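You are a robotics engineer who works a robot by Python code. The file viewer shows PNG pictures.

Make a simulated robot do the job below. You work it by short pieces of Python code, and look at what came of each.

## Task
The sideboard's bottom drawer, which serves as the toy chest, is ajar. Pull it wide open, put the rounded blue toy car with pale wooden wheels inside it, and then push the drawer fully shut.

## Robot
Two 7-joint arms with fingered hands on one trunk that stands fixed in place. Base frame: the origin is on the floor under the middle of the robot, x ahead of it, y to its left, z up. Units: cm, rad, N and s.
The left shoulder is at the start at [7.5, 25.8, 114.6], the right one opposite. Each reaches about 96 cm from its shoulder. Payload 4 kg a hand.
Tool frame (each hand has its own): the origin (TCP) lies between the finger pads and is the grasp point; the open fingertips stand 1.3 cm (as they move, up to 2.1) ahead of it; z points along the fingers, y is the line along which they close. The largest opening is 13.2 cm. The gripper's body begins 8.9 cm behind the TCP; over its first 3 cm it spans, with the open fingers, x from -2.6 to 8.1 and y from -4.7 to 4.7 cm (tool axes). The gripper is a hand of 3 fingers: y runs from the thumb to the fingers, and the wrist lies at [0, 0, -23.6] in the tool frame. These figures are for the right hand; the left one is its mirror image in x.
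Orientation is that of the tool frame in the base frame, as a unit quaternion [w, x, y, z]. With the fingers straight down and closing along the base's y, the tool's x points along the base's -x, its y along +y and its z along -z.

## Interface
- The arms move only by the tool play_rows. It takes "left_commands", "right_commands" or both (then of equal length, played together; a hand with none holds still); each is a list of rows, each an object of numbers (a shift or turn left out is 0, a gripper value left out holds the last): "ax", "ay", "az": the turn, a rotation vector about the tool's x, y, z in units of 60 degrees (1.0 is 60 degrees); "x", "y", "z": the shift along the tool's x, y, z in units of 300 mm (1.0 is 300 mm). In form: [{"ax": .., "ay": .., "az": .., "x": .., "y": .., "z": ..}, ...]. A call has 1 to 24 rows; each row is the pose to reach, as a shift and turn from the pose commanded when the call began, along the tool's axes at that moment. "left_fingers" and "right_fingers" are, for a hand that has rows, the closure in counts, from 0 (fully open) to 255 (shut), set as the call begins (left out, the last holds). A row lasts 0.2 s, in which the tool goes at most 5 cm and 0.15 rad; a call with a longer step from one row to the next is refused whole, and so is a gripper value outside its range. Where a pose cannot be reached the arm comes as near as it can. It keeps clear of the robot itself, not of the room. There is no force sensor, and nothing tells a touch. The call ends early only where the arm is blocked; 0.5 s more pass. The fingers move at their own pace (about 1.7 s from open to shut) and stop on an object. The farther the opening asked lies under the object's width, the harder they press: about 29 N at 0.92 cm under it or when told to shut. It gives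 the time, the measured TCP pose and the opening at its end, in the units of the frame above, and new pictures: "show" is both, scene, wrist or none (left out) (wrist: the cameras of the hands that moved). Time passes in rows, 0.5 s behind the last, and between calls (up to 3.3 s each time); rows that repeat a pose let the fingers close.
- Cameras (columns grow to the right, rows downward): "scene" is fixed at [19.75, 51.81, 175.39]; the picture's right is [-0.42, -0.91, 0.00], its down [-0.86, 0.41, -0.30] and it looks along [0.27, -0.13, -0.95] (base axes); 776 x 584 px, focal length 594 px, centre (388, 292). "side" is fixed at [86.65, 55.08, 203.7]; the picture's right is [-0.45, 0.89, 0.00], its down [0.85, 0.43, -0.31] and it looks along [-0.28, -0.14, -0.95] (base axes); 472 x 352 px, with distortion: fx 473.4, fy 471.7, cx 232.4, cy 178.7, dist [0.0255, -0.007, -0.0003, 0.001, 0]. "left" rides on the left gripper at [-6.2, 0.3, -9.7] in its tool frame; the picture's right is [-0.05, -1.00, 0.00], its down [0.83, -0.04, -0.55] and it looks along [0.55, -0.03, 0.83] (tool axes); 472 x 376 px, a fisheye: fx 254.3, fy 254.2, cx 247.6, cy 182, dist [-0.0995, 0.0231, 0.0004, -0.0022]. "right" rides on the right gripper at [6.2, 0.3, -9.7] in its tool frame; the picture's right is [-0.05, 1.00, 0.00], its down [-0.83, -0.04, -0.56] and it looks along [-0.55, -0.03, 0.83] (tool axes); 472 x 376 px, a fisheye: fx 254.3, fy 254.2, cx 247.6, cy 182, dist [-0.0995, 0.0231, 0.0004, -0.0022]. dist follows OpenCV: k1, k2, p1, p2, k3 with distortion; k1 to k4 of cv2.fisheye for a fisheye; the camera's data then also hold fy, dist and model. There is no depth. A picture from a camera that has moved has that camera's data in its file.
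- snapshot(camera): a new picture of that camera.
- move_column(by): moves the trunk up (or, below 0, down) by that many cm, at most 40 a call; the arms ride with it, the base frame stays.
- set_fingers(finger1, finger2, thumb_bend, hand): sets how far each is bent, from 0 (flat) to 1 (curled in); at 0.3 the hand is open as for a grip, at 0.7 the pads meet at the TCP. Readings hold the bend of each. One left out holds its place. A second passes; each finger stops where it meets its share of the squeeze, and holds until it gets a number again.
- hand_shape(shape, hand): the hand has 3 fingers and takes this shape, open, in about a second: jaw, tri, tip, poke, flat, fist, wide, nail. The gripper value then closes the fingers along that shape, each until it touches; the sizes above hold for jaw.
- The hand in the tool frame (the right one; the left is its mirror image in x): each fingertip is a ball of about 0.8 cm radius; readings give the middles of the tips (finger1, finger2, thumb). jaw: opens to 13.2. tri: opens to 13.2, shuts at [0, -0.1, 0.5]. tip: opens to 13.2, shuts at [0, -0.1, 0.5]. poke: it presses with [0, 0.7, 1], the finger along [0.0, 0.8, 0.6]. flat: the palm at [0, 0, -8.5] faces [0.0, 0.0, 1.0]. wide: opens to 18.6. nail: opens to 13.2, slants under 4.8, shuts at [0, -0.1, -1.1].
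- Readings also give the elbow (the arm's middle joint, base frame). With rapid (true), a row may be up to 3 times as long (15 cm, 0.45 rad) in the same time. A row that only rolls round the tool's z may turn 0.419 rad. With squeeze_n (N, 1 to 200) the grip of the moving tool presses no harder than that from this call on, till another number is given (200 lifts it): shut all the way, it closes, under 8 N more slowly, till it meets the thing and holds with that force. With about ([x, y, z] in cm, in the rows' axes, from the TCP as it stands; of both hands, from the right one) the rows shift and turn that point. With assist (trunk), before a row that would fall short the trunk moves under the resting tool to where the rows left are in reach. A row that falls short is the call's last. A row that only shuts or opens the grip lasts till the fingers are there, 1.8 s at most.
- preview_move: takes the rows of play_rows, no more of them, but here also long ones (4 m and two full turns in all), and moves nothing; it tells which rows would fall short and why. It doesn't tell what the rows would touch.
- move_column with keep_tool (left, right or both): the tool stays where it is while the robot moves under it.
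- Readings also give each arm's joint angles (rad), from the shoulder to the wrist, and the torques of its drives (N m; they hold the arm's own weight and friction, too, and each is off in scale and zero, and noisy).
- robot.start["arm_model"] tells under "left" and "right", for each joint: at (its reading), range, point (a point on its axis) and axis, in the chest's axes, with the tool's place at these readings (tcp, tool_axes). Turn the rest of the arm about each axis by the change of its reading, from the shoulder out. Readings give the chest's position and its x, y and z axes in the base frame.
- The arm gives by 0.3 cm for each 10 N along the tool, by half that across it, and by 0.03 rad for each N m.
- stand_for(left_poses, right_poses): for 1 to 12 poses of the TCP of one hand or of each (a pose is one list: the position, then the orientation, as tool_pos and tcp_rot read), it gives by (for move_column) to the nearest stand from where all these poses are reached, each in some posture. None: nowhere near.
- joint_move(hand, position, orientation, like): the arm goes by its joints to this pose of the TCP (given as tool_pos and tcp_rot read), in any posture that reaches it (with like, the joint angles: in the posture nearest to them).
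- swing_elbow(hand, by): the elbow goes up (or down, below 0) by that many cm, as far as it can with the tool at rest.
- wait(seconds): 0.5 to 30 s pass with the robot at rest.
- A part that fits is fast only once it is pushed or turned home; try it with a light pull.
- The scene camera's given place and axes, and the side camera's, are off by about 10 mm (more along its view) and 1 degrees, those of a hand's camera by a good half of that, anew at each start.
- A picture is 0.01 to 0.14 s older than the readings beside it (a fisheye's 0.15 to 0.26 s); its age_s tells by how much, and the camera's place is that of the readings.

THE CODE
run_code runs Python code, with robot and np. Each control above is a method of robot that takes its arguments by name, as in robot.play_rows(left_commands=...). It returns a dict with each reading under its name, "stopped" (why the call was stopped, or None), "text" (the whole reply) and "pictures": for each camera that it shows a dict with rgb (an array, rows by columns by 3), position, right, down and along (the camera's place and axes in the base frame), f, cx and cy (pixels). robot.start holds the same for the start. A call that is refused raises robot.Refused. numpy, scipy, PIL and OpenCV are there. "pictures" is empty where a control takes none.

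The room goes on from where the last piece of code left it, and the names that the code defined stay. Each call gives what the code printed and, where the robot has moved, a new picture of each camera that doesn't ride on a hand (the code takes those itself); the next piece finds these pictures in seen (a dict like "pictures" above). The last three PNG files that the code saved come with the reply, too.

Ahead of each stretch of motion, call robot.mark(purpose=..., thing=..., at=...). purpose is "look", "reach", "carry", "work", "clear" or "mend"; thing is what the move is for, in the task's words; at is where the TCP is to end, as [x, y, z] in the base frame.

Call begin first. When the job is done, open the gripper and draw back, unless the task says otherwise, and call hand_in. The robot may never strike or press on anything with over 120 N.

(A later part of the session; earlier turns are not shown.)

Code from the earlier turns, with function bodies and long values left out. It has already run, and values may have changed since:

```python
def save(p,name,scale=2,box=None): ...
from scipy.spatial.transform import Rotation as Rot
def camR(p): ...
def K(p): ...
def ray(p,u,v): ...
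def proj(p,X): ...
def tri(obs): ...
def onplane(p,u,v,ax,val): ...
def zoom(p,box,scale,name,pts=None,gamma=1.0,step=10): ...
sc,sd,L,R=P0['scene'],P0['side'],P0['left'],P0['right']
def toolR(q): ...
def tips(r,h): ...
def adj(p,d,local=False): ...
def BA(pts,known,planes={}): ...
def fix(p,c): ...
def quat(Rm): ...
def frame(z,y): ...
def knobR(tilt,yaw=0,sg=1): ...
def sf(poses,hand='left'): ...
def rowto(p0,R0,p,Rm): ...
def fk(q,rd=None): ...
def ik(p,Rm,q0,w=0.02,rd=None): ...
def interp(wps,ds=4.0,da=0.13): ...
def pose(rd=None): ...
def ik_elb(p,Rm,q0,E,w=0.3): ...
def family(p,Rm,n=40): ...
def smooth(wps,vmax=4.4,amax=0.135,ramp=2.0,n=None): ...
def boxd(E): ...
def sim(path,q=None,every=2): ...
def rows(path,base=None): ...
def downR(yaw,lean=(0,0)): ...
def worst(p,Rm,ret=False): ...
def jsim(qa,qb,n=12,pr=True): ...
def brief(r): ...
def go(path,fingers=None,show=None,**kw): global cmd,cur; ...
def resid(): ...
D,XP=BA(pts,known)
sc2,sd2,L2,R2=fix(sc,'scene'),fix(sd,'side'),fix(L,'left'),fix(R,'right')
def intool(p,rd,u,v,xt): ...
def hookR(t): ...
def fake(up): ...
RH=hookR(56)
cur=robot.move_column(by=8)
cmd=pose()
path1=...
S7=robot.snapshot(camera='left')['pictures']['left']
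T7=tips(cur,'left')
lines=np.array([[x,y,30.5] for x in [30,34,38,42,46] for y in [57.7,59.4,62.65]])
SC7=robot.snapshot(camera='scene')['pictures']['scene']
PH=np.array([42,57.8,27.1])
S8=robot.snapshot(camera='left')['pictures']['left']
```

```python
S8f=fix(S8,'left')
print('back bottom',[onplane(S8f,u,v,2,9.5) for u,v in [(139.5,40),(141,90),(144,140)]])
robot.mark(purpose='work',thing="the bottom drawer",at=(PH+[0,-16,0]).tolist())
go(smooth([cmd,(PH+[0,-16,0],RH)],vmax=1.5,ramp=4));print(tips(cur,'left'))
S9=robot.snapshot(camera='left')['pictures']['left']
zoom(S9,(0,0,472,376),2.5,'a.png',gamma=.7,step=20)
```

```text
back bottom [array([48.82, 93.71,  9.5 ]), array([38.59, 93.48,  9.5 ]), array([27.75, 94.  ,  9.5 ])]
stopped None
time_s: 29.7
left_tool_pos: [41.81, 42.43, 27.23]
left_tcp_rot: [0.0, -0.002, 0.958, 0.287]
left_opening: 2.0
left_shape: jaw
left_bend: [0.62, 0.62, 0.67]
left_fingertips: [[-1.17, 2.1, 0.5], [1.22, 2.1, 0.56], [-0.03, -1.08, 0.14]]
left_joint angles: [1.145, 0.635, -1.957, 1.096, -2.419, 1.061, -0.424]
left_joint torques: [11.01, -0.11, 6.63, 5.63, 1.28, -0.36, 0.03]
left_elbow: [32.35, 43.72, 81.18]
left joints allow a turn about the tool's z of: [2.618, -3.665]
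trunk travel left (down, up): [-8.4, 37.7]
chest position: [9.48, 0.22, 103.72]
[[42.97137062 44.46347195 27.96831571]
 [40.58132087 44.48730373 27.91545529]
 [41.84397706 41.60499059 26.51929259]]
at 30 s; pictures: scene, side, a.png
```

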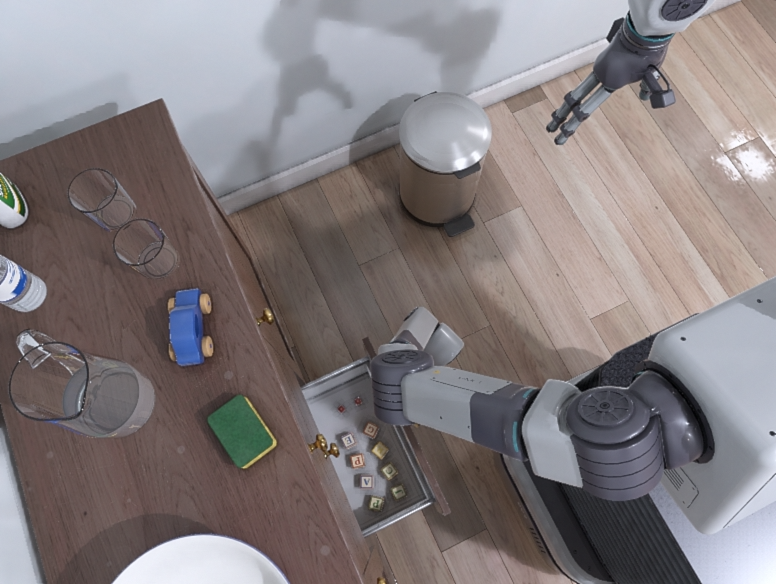

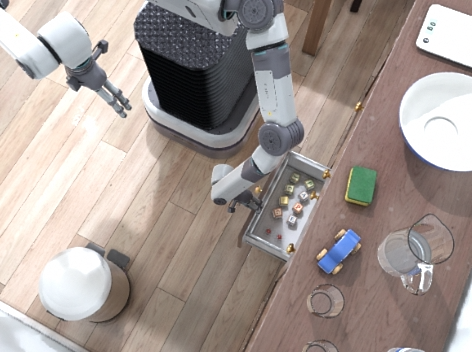

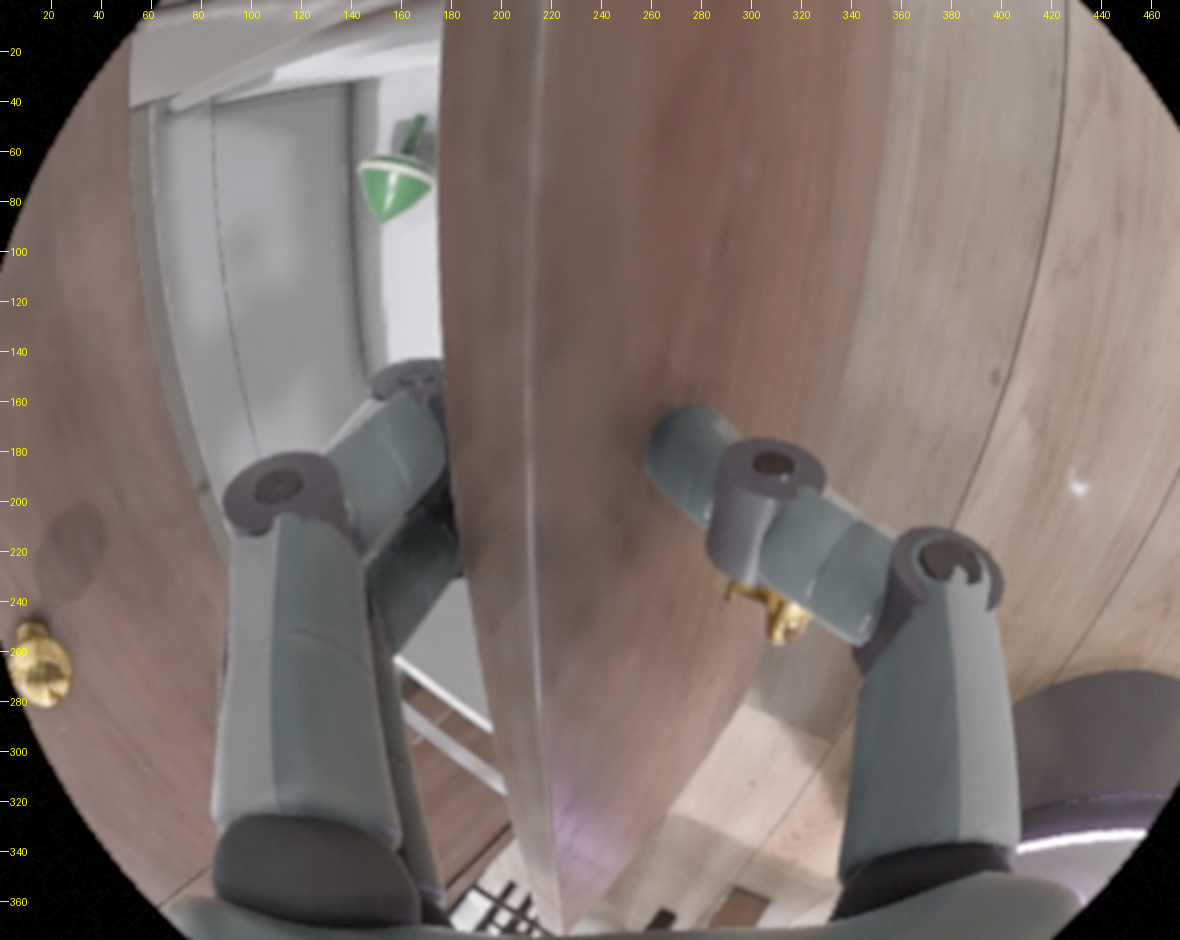

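```python
robot.mark(purpose='work',thing="the bottom drawer",at=(PH+[0,-26,0]).tolist())
def pullto(d):
    global cur,cmd
    pth=smooth([cmd,(PH+[0,-d,0],RH)],vmax=1.2,ramp=1)
    cur=robot.play_rows(left_commands=rows(pth));cmd=pth[-1]
    lag=cur['left_tool_pos'][1]-cmd[0][1]
    print(d,cur['stopped'],cur['left_tool_pos'],'lag %.2f'%lag,cur['left_joint torques'],cur['left_bend'],tips(cur,'left')[0].round(2))
    return lag,cur['left_bend'][0]
for d in [20,23,26]:
    lag,b=pullto(d)
    if cur['stopped'] or lag>0.95 or b<0.59:break
S9=robot.snapshot(camera='left')['pictures']['left']
zoom(S9,(0,0,472,376),2.5,'a.png',gamma=.7,step=20)
SC9=robot.snapshot(camera='scene')['pictures']['scene']
zoom(SC9,(280,300,540,560),4,'b.png',gamma=.7,step=20)
```

```text
20 None [41.91, 38.45, 27.24] lag 0.65 [10.44, -1.49, 7.48, 5.75, 1.18, -0.6, 0.07] [0.62, 0.62, 0.67] [43.07 40.48 27.98]
23 None [41.84, 35.48, 27.28] lag 0.68 [10.97, -2.87, 7.35, 6.07, 1.18, -0.65, 0.07] [0.62, 0.62, 0.67] [43.   37.51 28.01]
26 None [41.8, 32.5, 27.24] lag 0.70 [11.06, -4.07, 7.24, 6.05, 1.22, -0.57, 0.03] [0.62, 0.62, 0.67] [42.96 34.53 27.97]
at 33 s; pictures: scene, side, a.png, b.png
```

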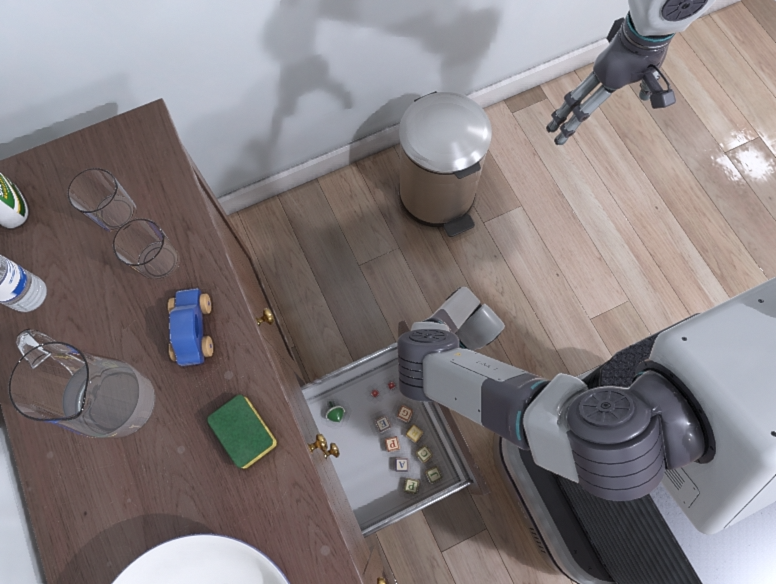

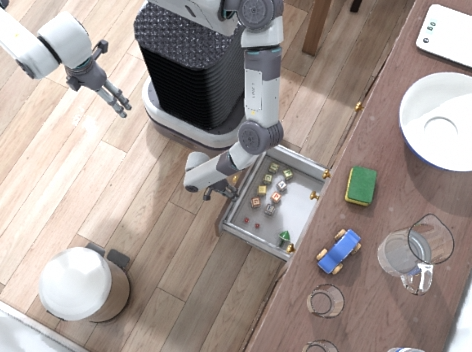

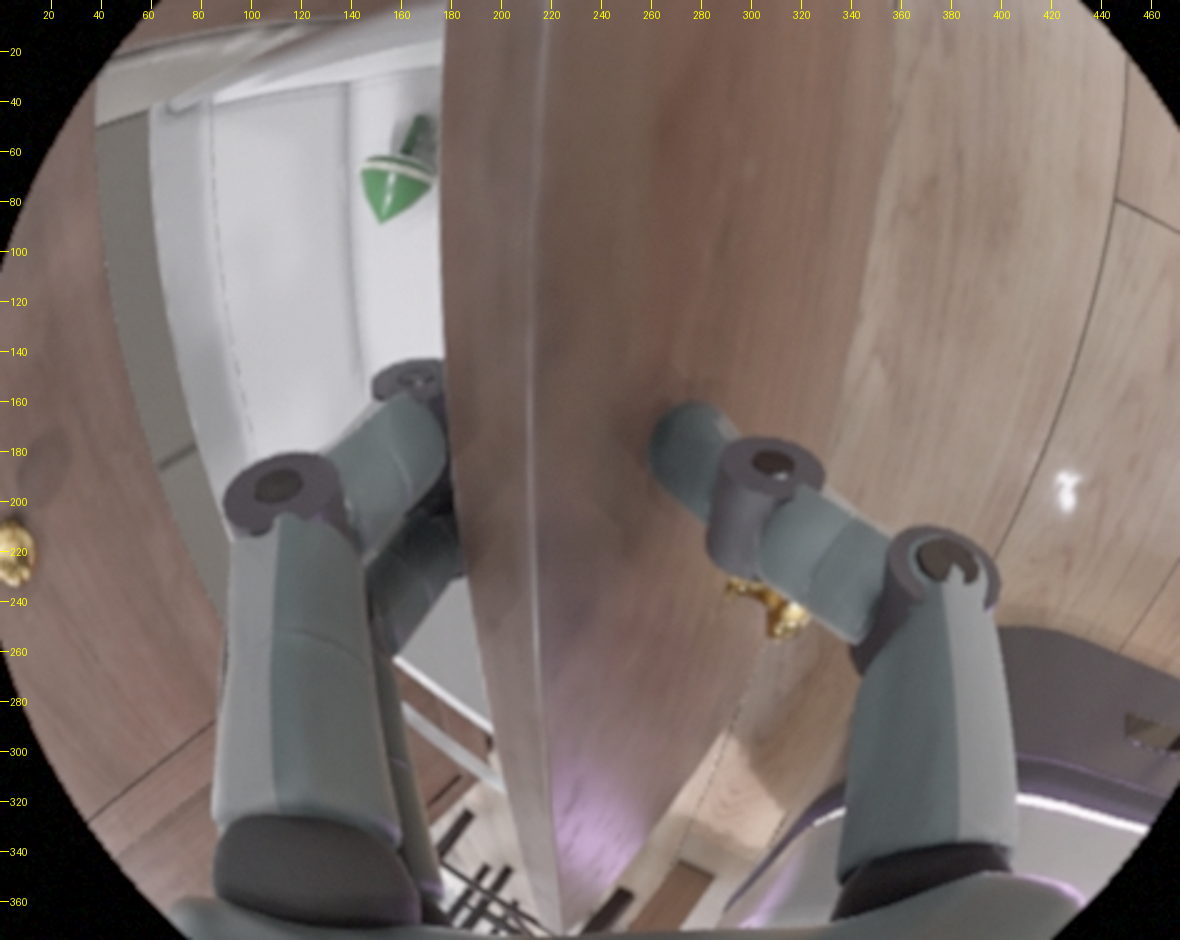

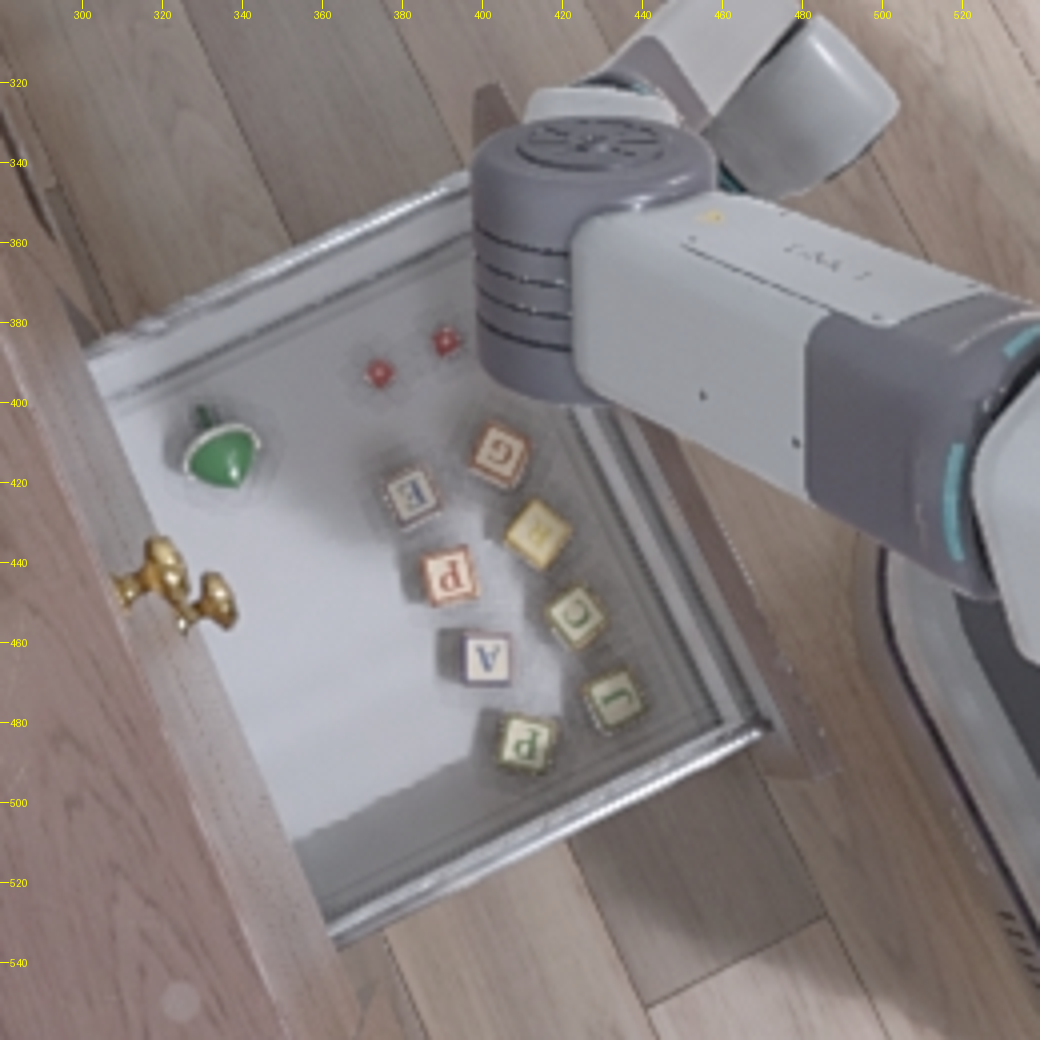

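```python
print('base edge',[onplane(sc2,u,v,2,z) for u,v in [(500.5,440),(520,510)] for z in (8,16)])
robot.mark(purpose='work',thing="the bottom drawer",at=(PH+[0,-29,0]).tolist())
lag,b=pullto(28.7)
SC9=robot.snapshot(camera='scene')['pictures']['scene']
zoom(SC9,(280,300,540,560),4,'b.png',gamma=.7,step=20)
SD9=robot.snapshot(camera='side')['pictures']['side']
zoom(SD9,(190,120,350,280),6,'c.png',gamma=.8,step=10)
S9=robot.snapshot(camera='left')['pictures']['left']
zoom(S9,(0,0,472,376),2.5,'a.png',gamma=.7,step=20)
```

```text
base edge [array([18.23, 20.18,  8.  ]), array([18.28, 21.69, 16.  ]), array([ 0.23, 24.17,  8.  ]), array([ 1.14, 25.49, 16.  ])]
28.7 None [41.87, 31.51, 27.06] lag 2.41 [11.47, -27.01, 15.0, 20.72, 4.93, -3.17, 0.08] [0.58, 0.58, 0.69] [43.03 34.14 27.94]
at 35 s; pictures: scene, side, b.png, c.png, a.png
```

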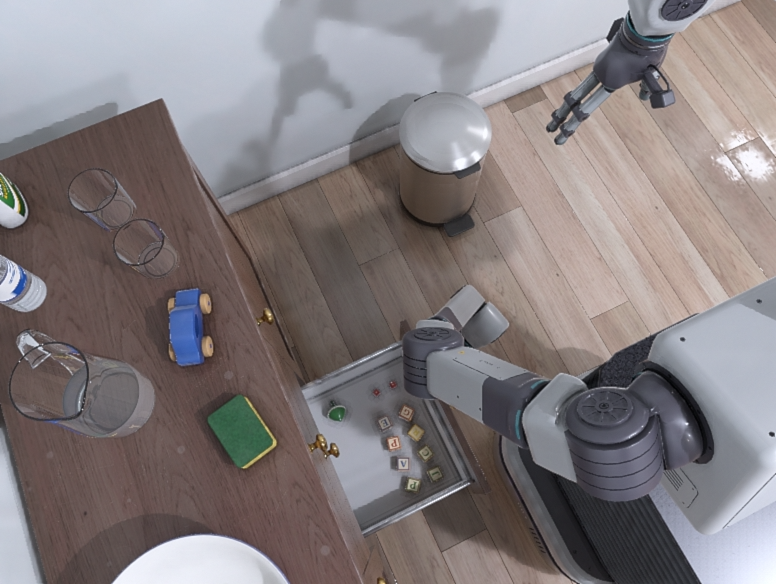

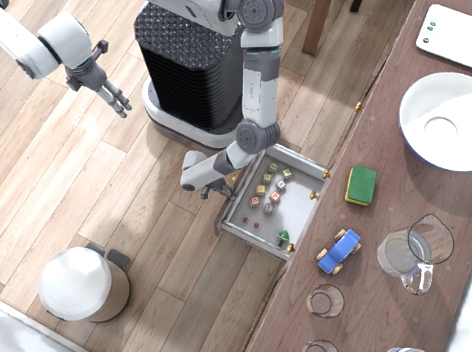

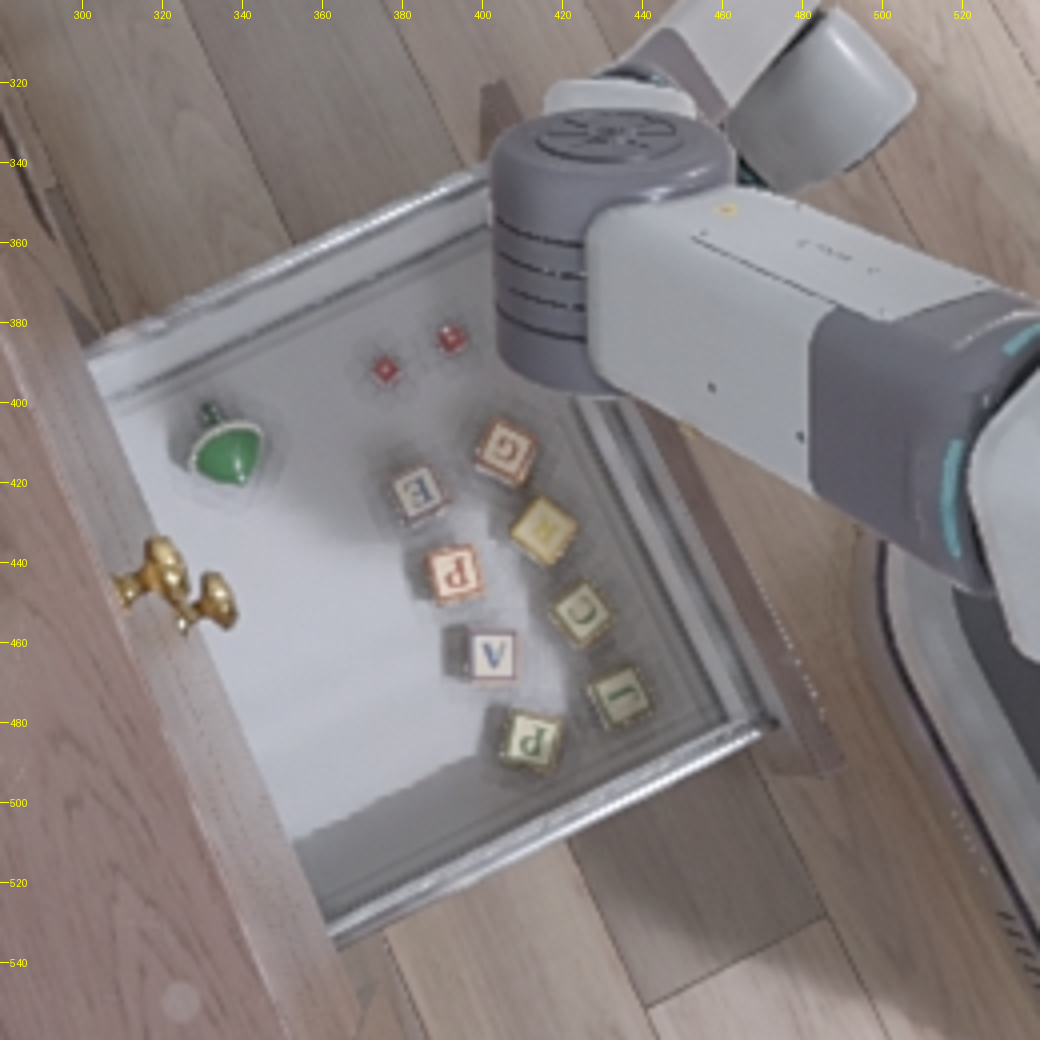

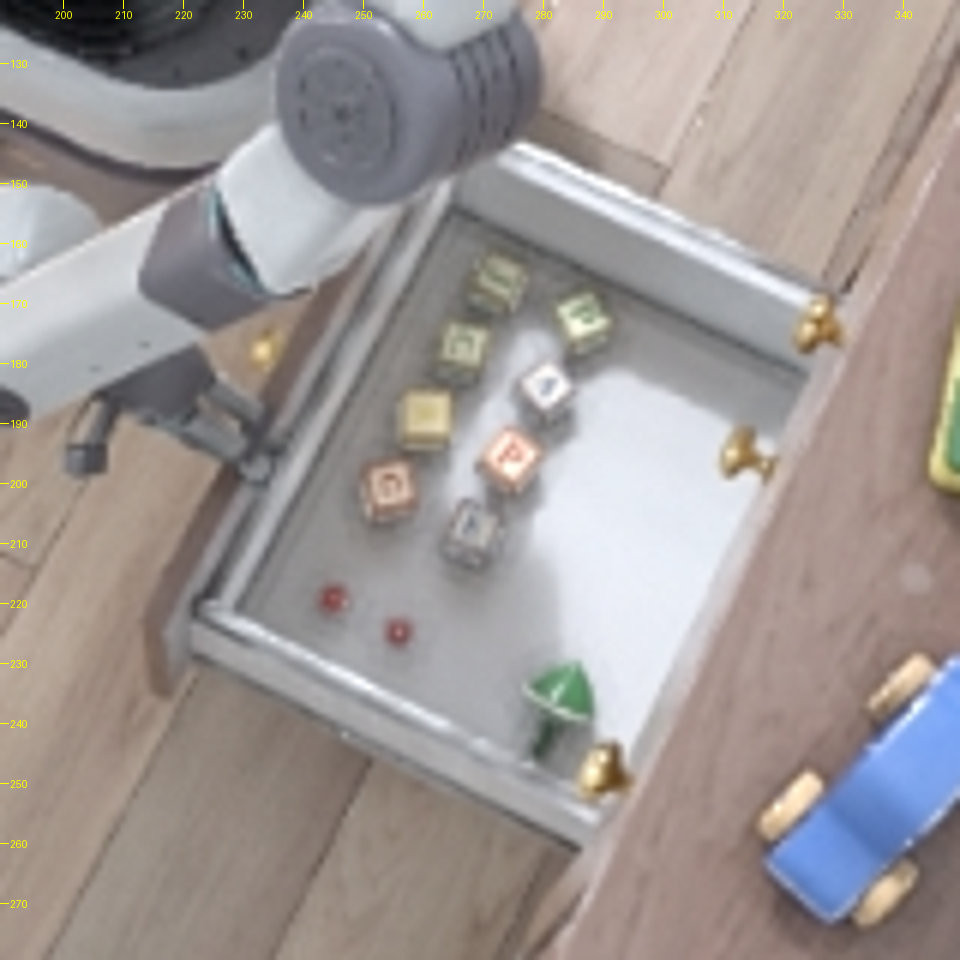

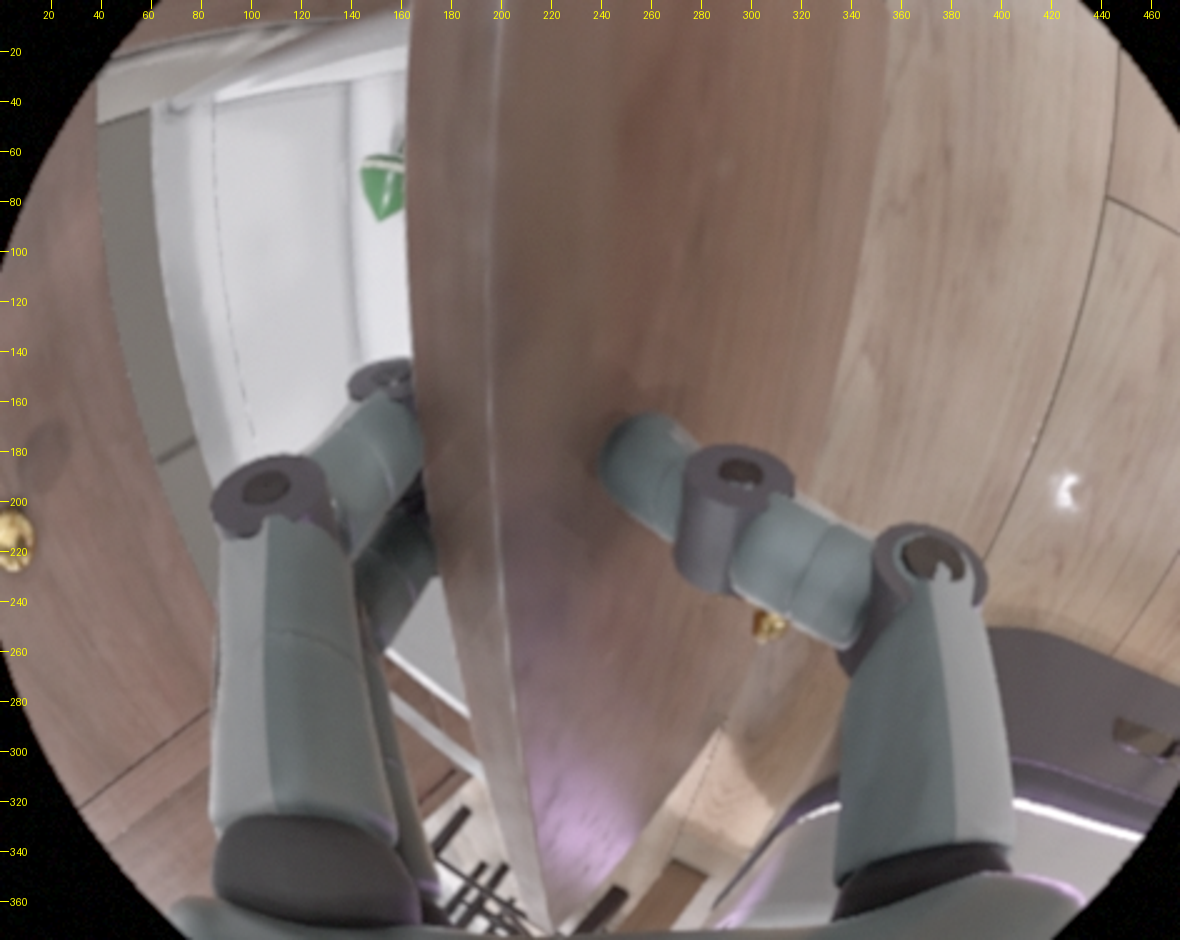

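```python
zoom(SD9,(305,215,375,285),14,'a.png',gamma=.9,step=5)
zoom(L,(65,0,140,75),13,'b.png',gamma=.8,step=5)
zoom(SD9,(290,200,472,352),6,'c.png',gamma=.9,step=10)
for n,a,b in [('G',(405.5,412.5),(254,200.5)),('E',(384,422.5),(268,208)),('P',(393,442.5),(274.5,195.5)),('A',(402.5,463),(280.5,183.5)),('P2',(412.5,484.5),(287,172)),('die',(375.5,391.7),(255.7,224.7)),('die2',(392,383.7),(245,219)),('toptip',(340,420),(285.5,230))]:
    print(n,tri([(sc2,*a),(sd2,*b)]))
```

```text
G (array([35.5 , 40.67, 13.28]), [0.13, 0.13])
E (array([35.63, 47.13, 12.78]), [0.0, 0.0])
P (array([29.81, 47.24, 13.86]), [0.02, 0.02])
A (array([24.03, 47.24, 14.3 ]), [0.03, 0.03])
P2 (array([18.12, 47.37, 14.27]), [0.17, 0.17])
die (array([44.21, 45.68, 12.09]), [0.02, 0.02])
die2 (array([44.18, 40.69, 12.62]), [0.01, 0.01])
toptip (array([41.12, 57.54, 14.1 ]), [0.02, 0.02])
at 35 s; pictures: a.png, b.png, c.png
```

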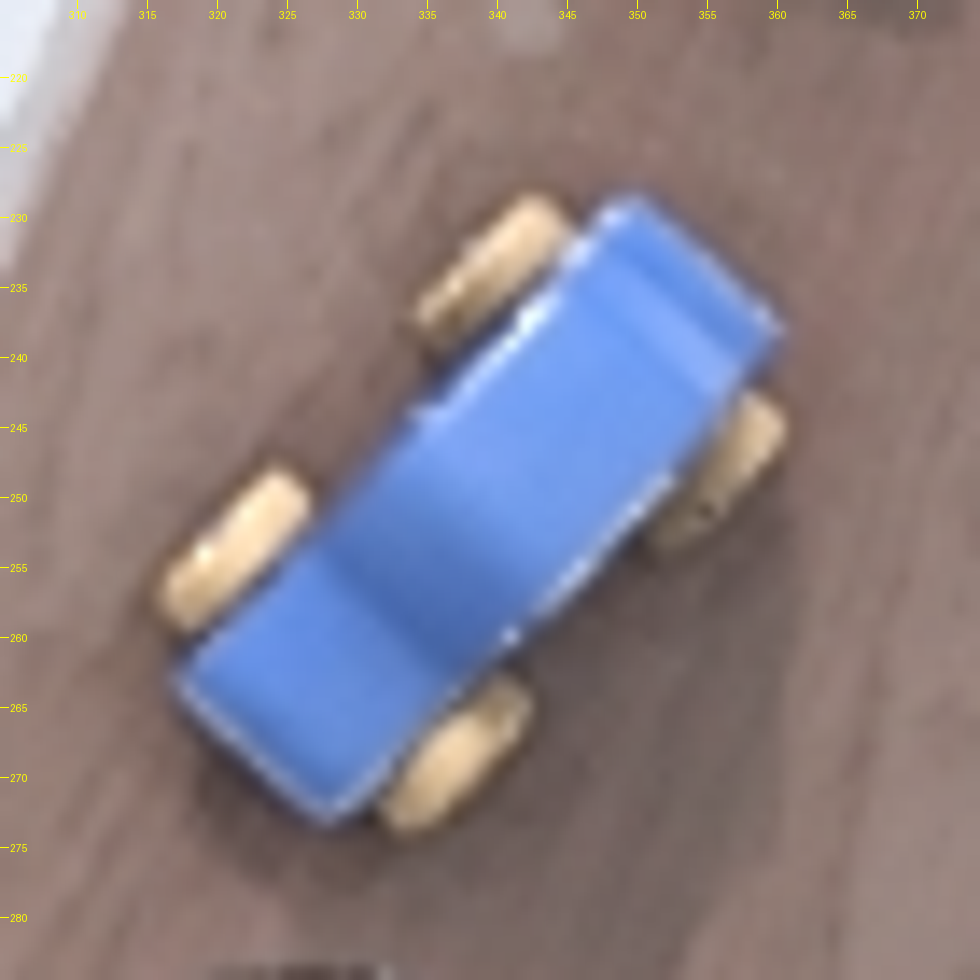

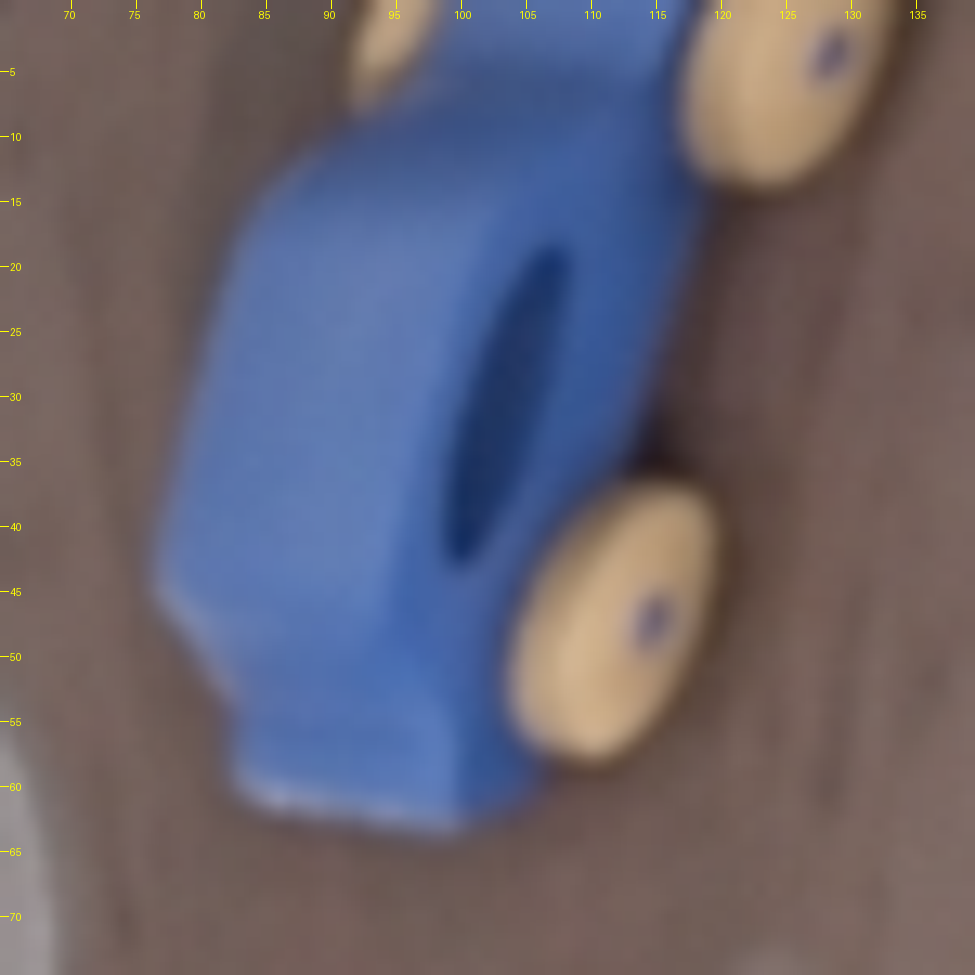

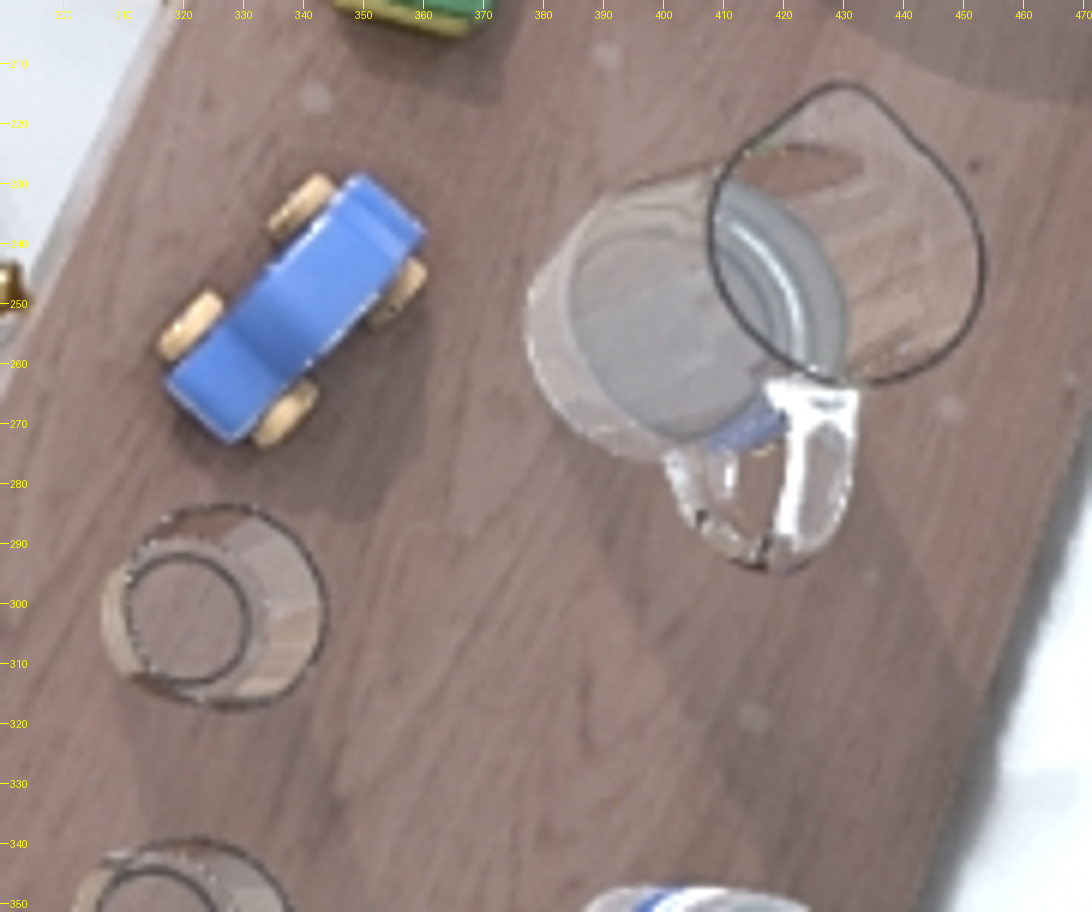

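```python
print('rear near',tri([(sc2,199,362.5),(sd2,349.5,228.7),(L2,99.5,63)]))
print('rear far',tri([(sc2,178,364.5),(sd2,360,238),(L2,83.5,61)]))
print('front near',tri([(sc2,197.5,288),(sd2,317,263.5)]))
print('front far',tri([(sc2,176,291),(sd2,327.7,273)]))
print('win front',tri([(sc2,195.3,313.7),(L2,107.3,18.5)]))
print('win rear',tri([(sc2,196.8,337),(L2,99.7,43)]))
print('roof far rear',tri([(sc2,170,341),(L2,76.5,44.5)]))
print('roof near',tri([(sc2,193,338),(L2,94.5,47)]))
for uv in [(339.3,233.7),(321.3,253.7),(356,248),(337.3,268.5)]:print('wheel',onplane(sd2,*uv,2,82))
print('glass rim',tri([(sc2,138,241.5),(sd2,327,300.5)]),'glass2',tri([(sc2,92.5,190),(sd2,321,356)]))
print('jug rim',tri([(sc2,49,381),(sd2,430.5,241)]))
print('jug base',[onplane(sd2,u,v,2,81) for u,v in [(377,253),(383,238),(385,270),(400,253)]])
print('sponge',[onplane(sd2,u,v,2,82) for u,v in [(344,199),(368,205),(376,172),(352,166)]])
```

```text
rear near (array([49.73, 71.58, 82.44]), [0.15, 0.16, 0.11])
rear far (array([50.78, 74.8 , 82.58]), [0.04, 0.03, 0.05])
front near (array([61.79, 67.68, 82.07]), [0.12, 0.12])
front far (array([62.78, 71.06, 82.18]), [0.13, 0.13])
win front (array([56.81, 69.18, 84.09]), [0.09, 0.09])
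win rear (array([53.07, 70.26, 84.3 ]), [0.01, 0.01])
roof far rear (array([53.84, 74.03, 85.45]), [0.02, 0.02])
roof near (array([52.69, 70.57, 85.4 ]), [0.08, 0.08])
wheel [52.01 69.62 82.  ]
wheel [58.97 67.54 82.  ]
wheel [53.52 74.93 82.  ]
wheel [60.59 72.69 82.  ]
glass rim (array([70.11, 72.51, 88.89]), [0.05, 0.05]) glass2 (array([82.01, 76.27, 89.02]), [0.2, 0.2])
jug rim (array([ 49.68,  85.92, 100.49]), [0.01, 0.01])
jug base [array([51.98, 80.44, 81.  ]), array([47.57, 80.38, 81.  ]), array([55.15, 83.87, 81.  ]), array([49.26, 85.74, 81.  ])]
sponge [array([42.72, 67.06, 82.  ]), array([41.35, 73.38, 82.  ]), array([31.67, 71.83, 82.  ]), array([33.03, 65.35, 82.  ])]
at 35 s; pictures: none, as the robot has not moved
```

```python
def carR(yaw,lean):
    return Rot.from_euler('z',yaw,degrees=True).as_matrix()@hookR(90-lean)
RC=carR(-17.4,16)
ua=np.array([np.cos(np.radians(-17.4)),np.sin(np.radians(-17.4)),0])
PC=np.array([56.27,71.22,83.75])-0.2*ua
PC[:2]-=0.4*RC[:2,2]
PRE=PC-8.5*RC[:,2]
print(PC,PRE)
rel=[(np.array([42,31.3,27.1]),RH),(np.array([42,32.1,27.2]),RH),(np.array([42,32.1,28.5]),RH),(np.array([42,32.1,31.3]),RH)]
arc=smooth([(np.array([42,32.1,29.3]),RH),([43,32.8,38],RH),([51,40,64],carR(-6,26)),([55,53,88],carR(-13,19)),(PRE,RC)],vmax=4.8,ramp=1.5)
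path=rel[:3]+arc;print(len(path))
sim(path+interp([(PRE,RC),(PC,RC)]),every=2)
print(np.round([p for p,_ in path],1))
print(robot.preview_move(left_commands=rows(path[:24]))['text'])
```

```text
[56.04618121 71.17459845 83.75      ] [55.3455533  68.93889206 91.92072442]
22
0 [42.  31.3 27.1] q [ 1.13  0.41 -1.95  1.02 -2.39  1.2  -0.36] e0.00 elb [34. 37. 78.] wr [42. 18. 47.] clear 24.7 worst 23.0
2 [42.  32.1 28.5] q [ 1.15  0.46 -1.95  1.1  -2.39  1.22 -0.34] e0.00 elb [35. 38. 79.] wr [42. 19. 48.] clear 23.2 worst 21.4
4 [42.6 32.5 35.1] q [ 1.28  0.59 -1.97  1.37 -2.37  1.34 -0.31] e0.00 elb [36. 42. 83.] wr [43. 19. 55.] clear 19.4 worst 17.1
6 [44.4 33.9 44.1] q [ 1.44  0.77 -1.96  1.65 -2.32  1.45 -0.36] e0.00 elb [36. 47. 89.] wr [44. 21. 64.] clear 17.0 worst 12.8
8 [47.3 36.3 52.7] q [ 1.61  0.96 -1.92  1.83 -2.25  1.49 -0.52] e0.00 elb [33. 52. 94.] wr [47. 24. 73.] clear 17.8 worst 10.4
10 [50.2 39.1 61.1] q [ 1.76  1.14 -1.85  1.93 -2.14  1.53 -0.74] e0.00 elb [29. 55. 99.] wr [49. 28. 82.] clear 20.2 worst 9.5
12 [52.4 41.9 69.8] q [ 1.9   1.28 -1.77  1.97 -2.02  1.6  -0.97] e0.00 elb [ 25.  58. 101.] wr [51. 32. 91.] clear 22.4 worst 9.4
14 [53.8 45.2 78.3] q [ 2.03  1.38 -1.67  1.94 -1.91  1.7  -1.21] e0.00 elb [ 22.  59. 103.] wr [ 52.  37. 100.] clear 23.8 worst 10.0
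16 [54.8 50.4 86. ] q [ 2.13  1.45 -1.59  1.83 -1.85  1.79 -1.47] e0.00 elb [ 20.  59. 104.] wr [ 53.  43. 108.] clear 24.6 worst 13.5
18 [55.2 58.6 90.3] q [ 2.19  1.51 -1.54  1.64 -1.85  1.81 -1.77] e0.00 elb [ 18.  60. 104.] wr [ 53.  52. 113.] clear 24.6 worst 14.2
20 [55.3 67.4 91.8] q [ 2.22  1.52 -1.52  1.4  -1.88  1.78 -2.07] e0.00 elb [ 17.  60. 104.] wr [ 53.  61. 114.] clear 24.7 worst 13.4
22 [55.6 69.7 89.2] q [ 2.18  1.53 -1.55  1.34 -1.87  1.7  -2.11] e0.00 elb [ 17.  60. 104.] wr [ 54.  63. 112.] clear 24.4 worst 11.8
24 [56.  71.2 83.8] q [ 2.11  1.53 -1.61  1.31 -1.84  1.56 -2.12] e0.00 elb [ 17.  60. 103.] wr [ 54.  65. 106.] clear 23.8 worst 10.6
[[42.  31.3 27.1]
 [42.  32.1 27.2]
 [42.  32.1 28.5]
 [42.1 32.2 30.8]
 [42.6 32.5 35.1]
 [43.3 33.  39.7]
 [44.4 33.9 44.1]
 [45.8 35.  48.5]
 [47.3 36.3 52.7]
 [48.8 37.6 56.9]
 [50.2 39.1 61.1]
 [51.4 40.5 65.4]
 [52.4 41.9 69.8]
 [53.2 43.4 74.1]
 [53.8 45.2 78.3]
 [54.4 47.5 82.4]
 [54.8 50.4 86. ]
 [55.1 54.2 88.7]
 [55.2 58.6 90.3]
 [55.3 63.1 91.2]
 [55.3 67.4 91.8]
 [55.3 68.9 91.9]]
every row is in reach
left fingertips at the last pose, as now bent (base frame): [[57.0, 71.5, 92.2], [54.7, 72.2, 92.2], [54.9, 69.0, 92.4]]
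at 35 s; pictures: scene, side
```

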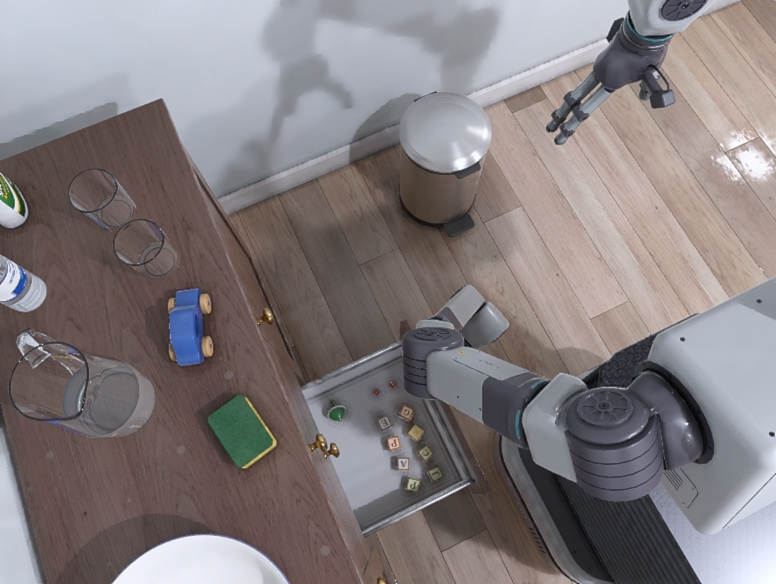

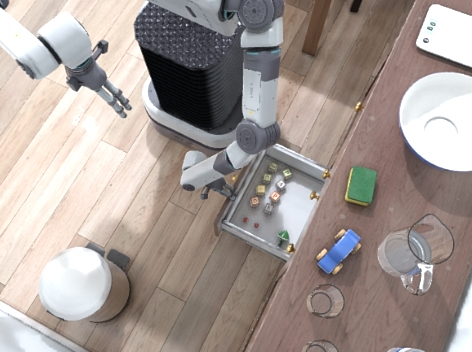

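```python
path=[(np.array([42,30.8,27.1]),RH),(np.array([42,31.9,27.1]),RH),(np.array([42,32.1,27.4]),RH),(np.array([42,32.1,28.6]),RH)]+arc
robot.mark(purpose='reach',thing="the blue toy car",at=PRE.tolist())
go(path,fingers=118)
S10=robot.snapshot(camera='left')['pictures']['left'];T10=tips(cur,'left');print(T10)
carpts=np.array([[49.73,71.58,82.44],[50.78,74.8,82.58],[61.79,67.68,82.07],[62.78,71.06,82.18],[56.81,69.18,84.09],[53.07,70.26,84.3],XP['hubR'],XP['hubF']])
zoom(S10,(0,0,472,376),2.5,'a.png',gamma=.8,step=20,pts=proj(fix(S10,'left'),np.r_[carpts,T10]))
```

```text
stopped None
time_s: 40.4
left_tool_pos: [54.88, 69.24, 92.1]
left_tcp_rot: [0.02, 0.151, 0.979, 0.138]
left_opening: 7.19
left_shape: jaw
left_bend: [0.48, 0.48, 0.48]
left_fingertips: [[-1.24, 4.44, 0.53], [1.17, 4.4, 0.49], [-0.02, -4.43, 0.43]]
left_joint angles: [2.107, 1.534, -1.375, 1.372, -1.895, 1.792, -2.122]
left_joint torques: [7.64, -2.69, 9.78, 0.81, 0.67, -0.45, 0.07]
left_elbow: [16.73, 59.74, 103.69]
left joints allow a turn about the tool's z of: [0.873, -5.061]
trunk travel left (down, up): [-8.4, 37.7]
chest position: [9.36, 0.14, 103.62]
[[57.39264429 73.07537737 92.81316135]
 [55.07956766 73.75350476 92.84662412]
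 [53.64937803 65.28798576 90.4637381 ]]
at 40 s; pictures: scene, side, a.png
```

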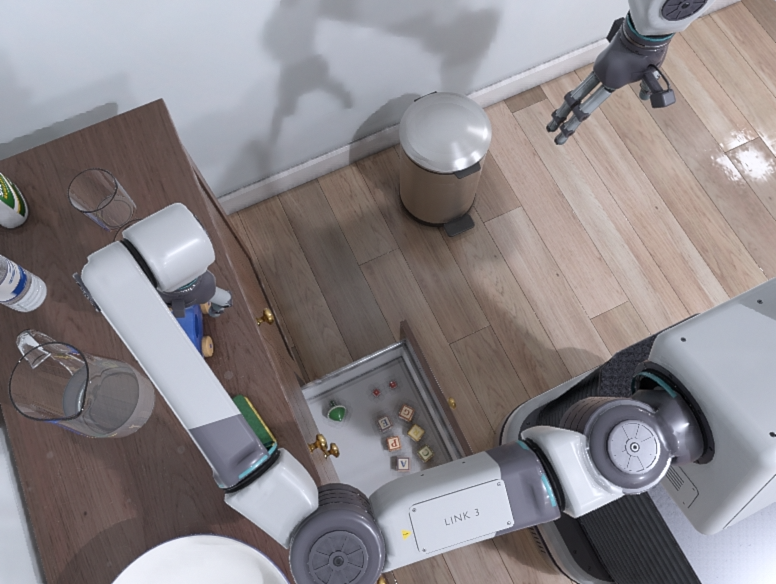

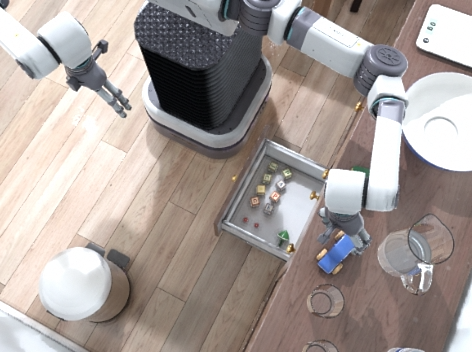

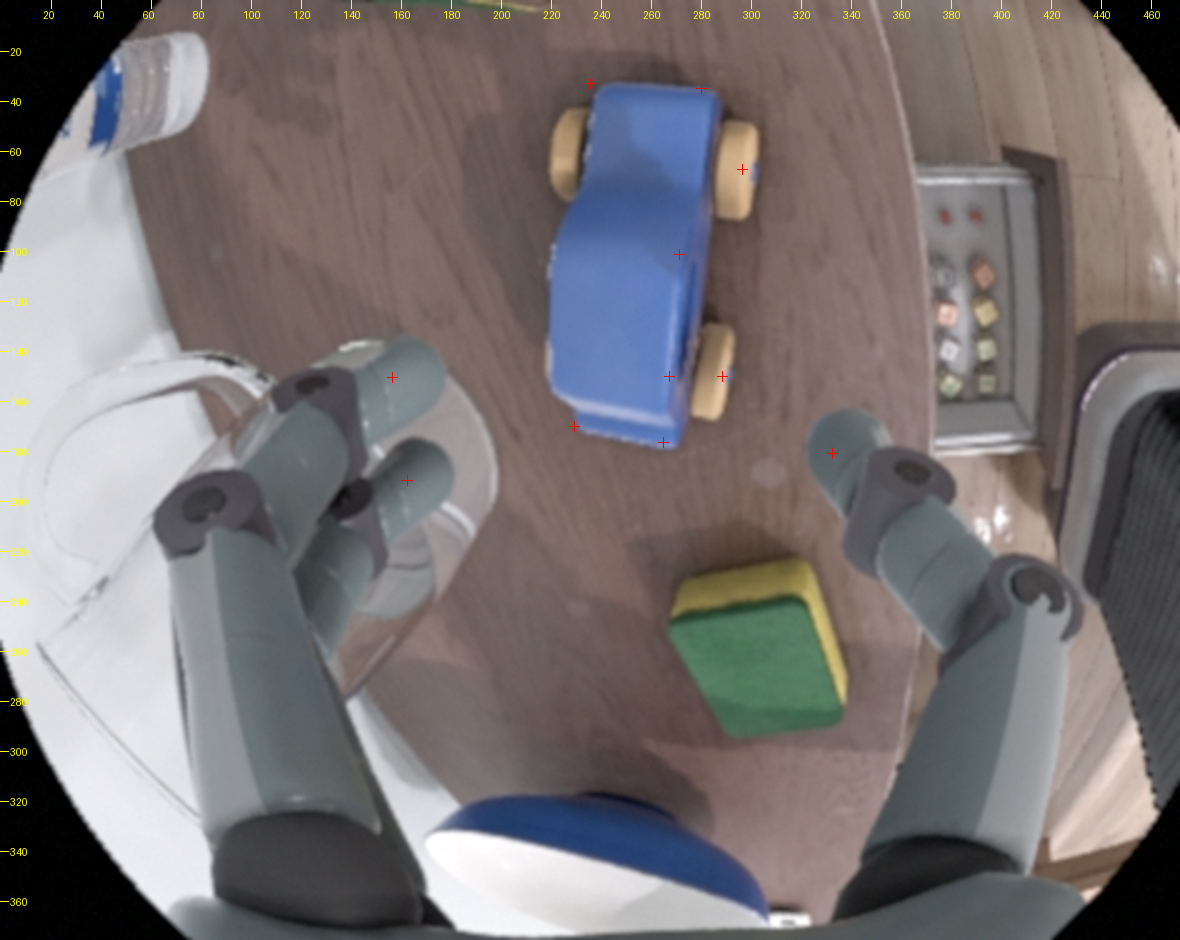

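```python
off=np.array(cur['left_tool_pos'])-cmd[0];print(off)
for uv in [(76,277),(95,312),(150,378),(222,487)]:
    print([onplane(sc2,*uv,2,z) for z in (108,114)])
SD10=seen['side']
for uv in [(398,208),(401,160)]: print(onplane(sd2,*uv,2,114))
print(fk(cur['left_joint angles'])[2].round(1))
```

```text
[-0.4655533   0.30110794  0.17927558]
[array([ 57.62,  76.18, 108.  ]), array([ 54.19,  74.  , 114.  ])]
[array([ 52.34,  75.35, 108.  ]), array([ 49.38,  73.25, 114.  ])]
[array([ 41.98,  71.89, 108.  ]), array([ 39.95,  70.09, 114.  ])]
[array([ 27.3 ,  68.53, 108.  ]), array([ 26.58,  67.03, 114.  ])]
[ 51.22  74.06 114.  ]
[ 41.47  71.   114.  ]
[[ 12.6  18.4 102.4]
 [ 12.6  25.7 102.4]
 [ 13.   35.9 102.4]
 [ 16.8  59.5 103.7]
 [ 27.3  64.6 107.8]
 [ 52.3  62.6 115.2]
 [ 52.8  64.  109.9]]
at 40 s; pictures: none, as the robot has not moved
```

```python
PCc=PC-off+np.array([-0.03,-0.1,0])
robot.mark(purpose='reach',thing="the blue toy car",at=PC.tolist())
go(smooth([cmd,(PCc,RC)],vmax=2.2,ramp=2),fingers=135)
S11=robot.snapshot(camera='left')['pictures']['left'];T11=tips(cur,'left');print(T11)
zoom(S11,(0,0,472,376),2.5,'a.png',gamma=.8,step=20,pts=proj(fix(S11,'left'),np.r_[carpts,T11]))
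zoom(robot.snapshot(camera='side')['pictures']['side'],(290,190,472,330),6,'c.png',gamma=.9,step=10)
```

```text
stopped None
time_s: 42.0
left_tool_pos: [56.27, 70.93, 83.92]
left_tcp_rot: [0.02, 0.15, 0.979, 0.138]
left_opening: 6.18
left_shape: jaw
left_bend: [0.51, 0.51, 0.51]
left_fingertips: [[-1.19, 3.9, 0.38], [1.12, 3.95, 0.52], [0.02, -4.03, 0.38]]
left_joint angles: [1.963, 1.539, -1.44, 1.328, -1.852, 1.581, -2.11]
left_joint torques: [7.74, 0.01, 10.43, -0.28, 0.69, -0.46, 0.05]
left_elbow: [16.94, 59.92, 102.87]
left joints allow a turn about the tool's z of: [0.873, -5.061]
trunk travel left (down, up): [-8.5, 37.7]
chest position: [9.36, 0.15, 103.62]
[[58.55958946 74.25050563 84.62888822]
 [56.38102426 75.02425934 84.51330774]
 [55.12059822 67.34105675 82.4421428 ]]
at 42 s; pictures: scene, side, a.png, c.png
```

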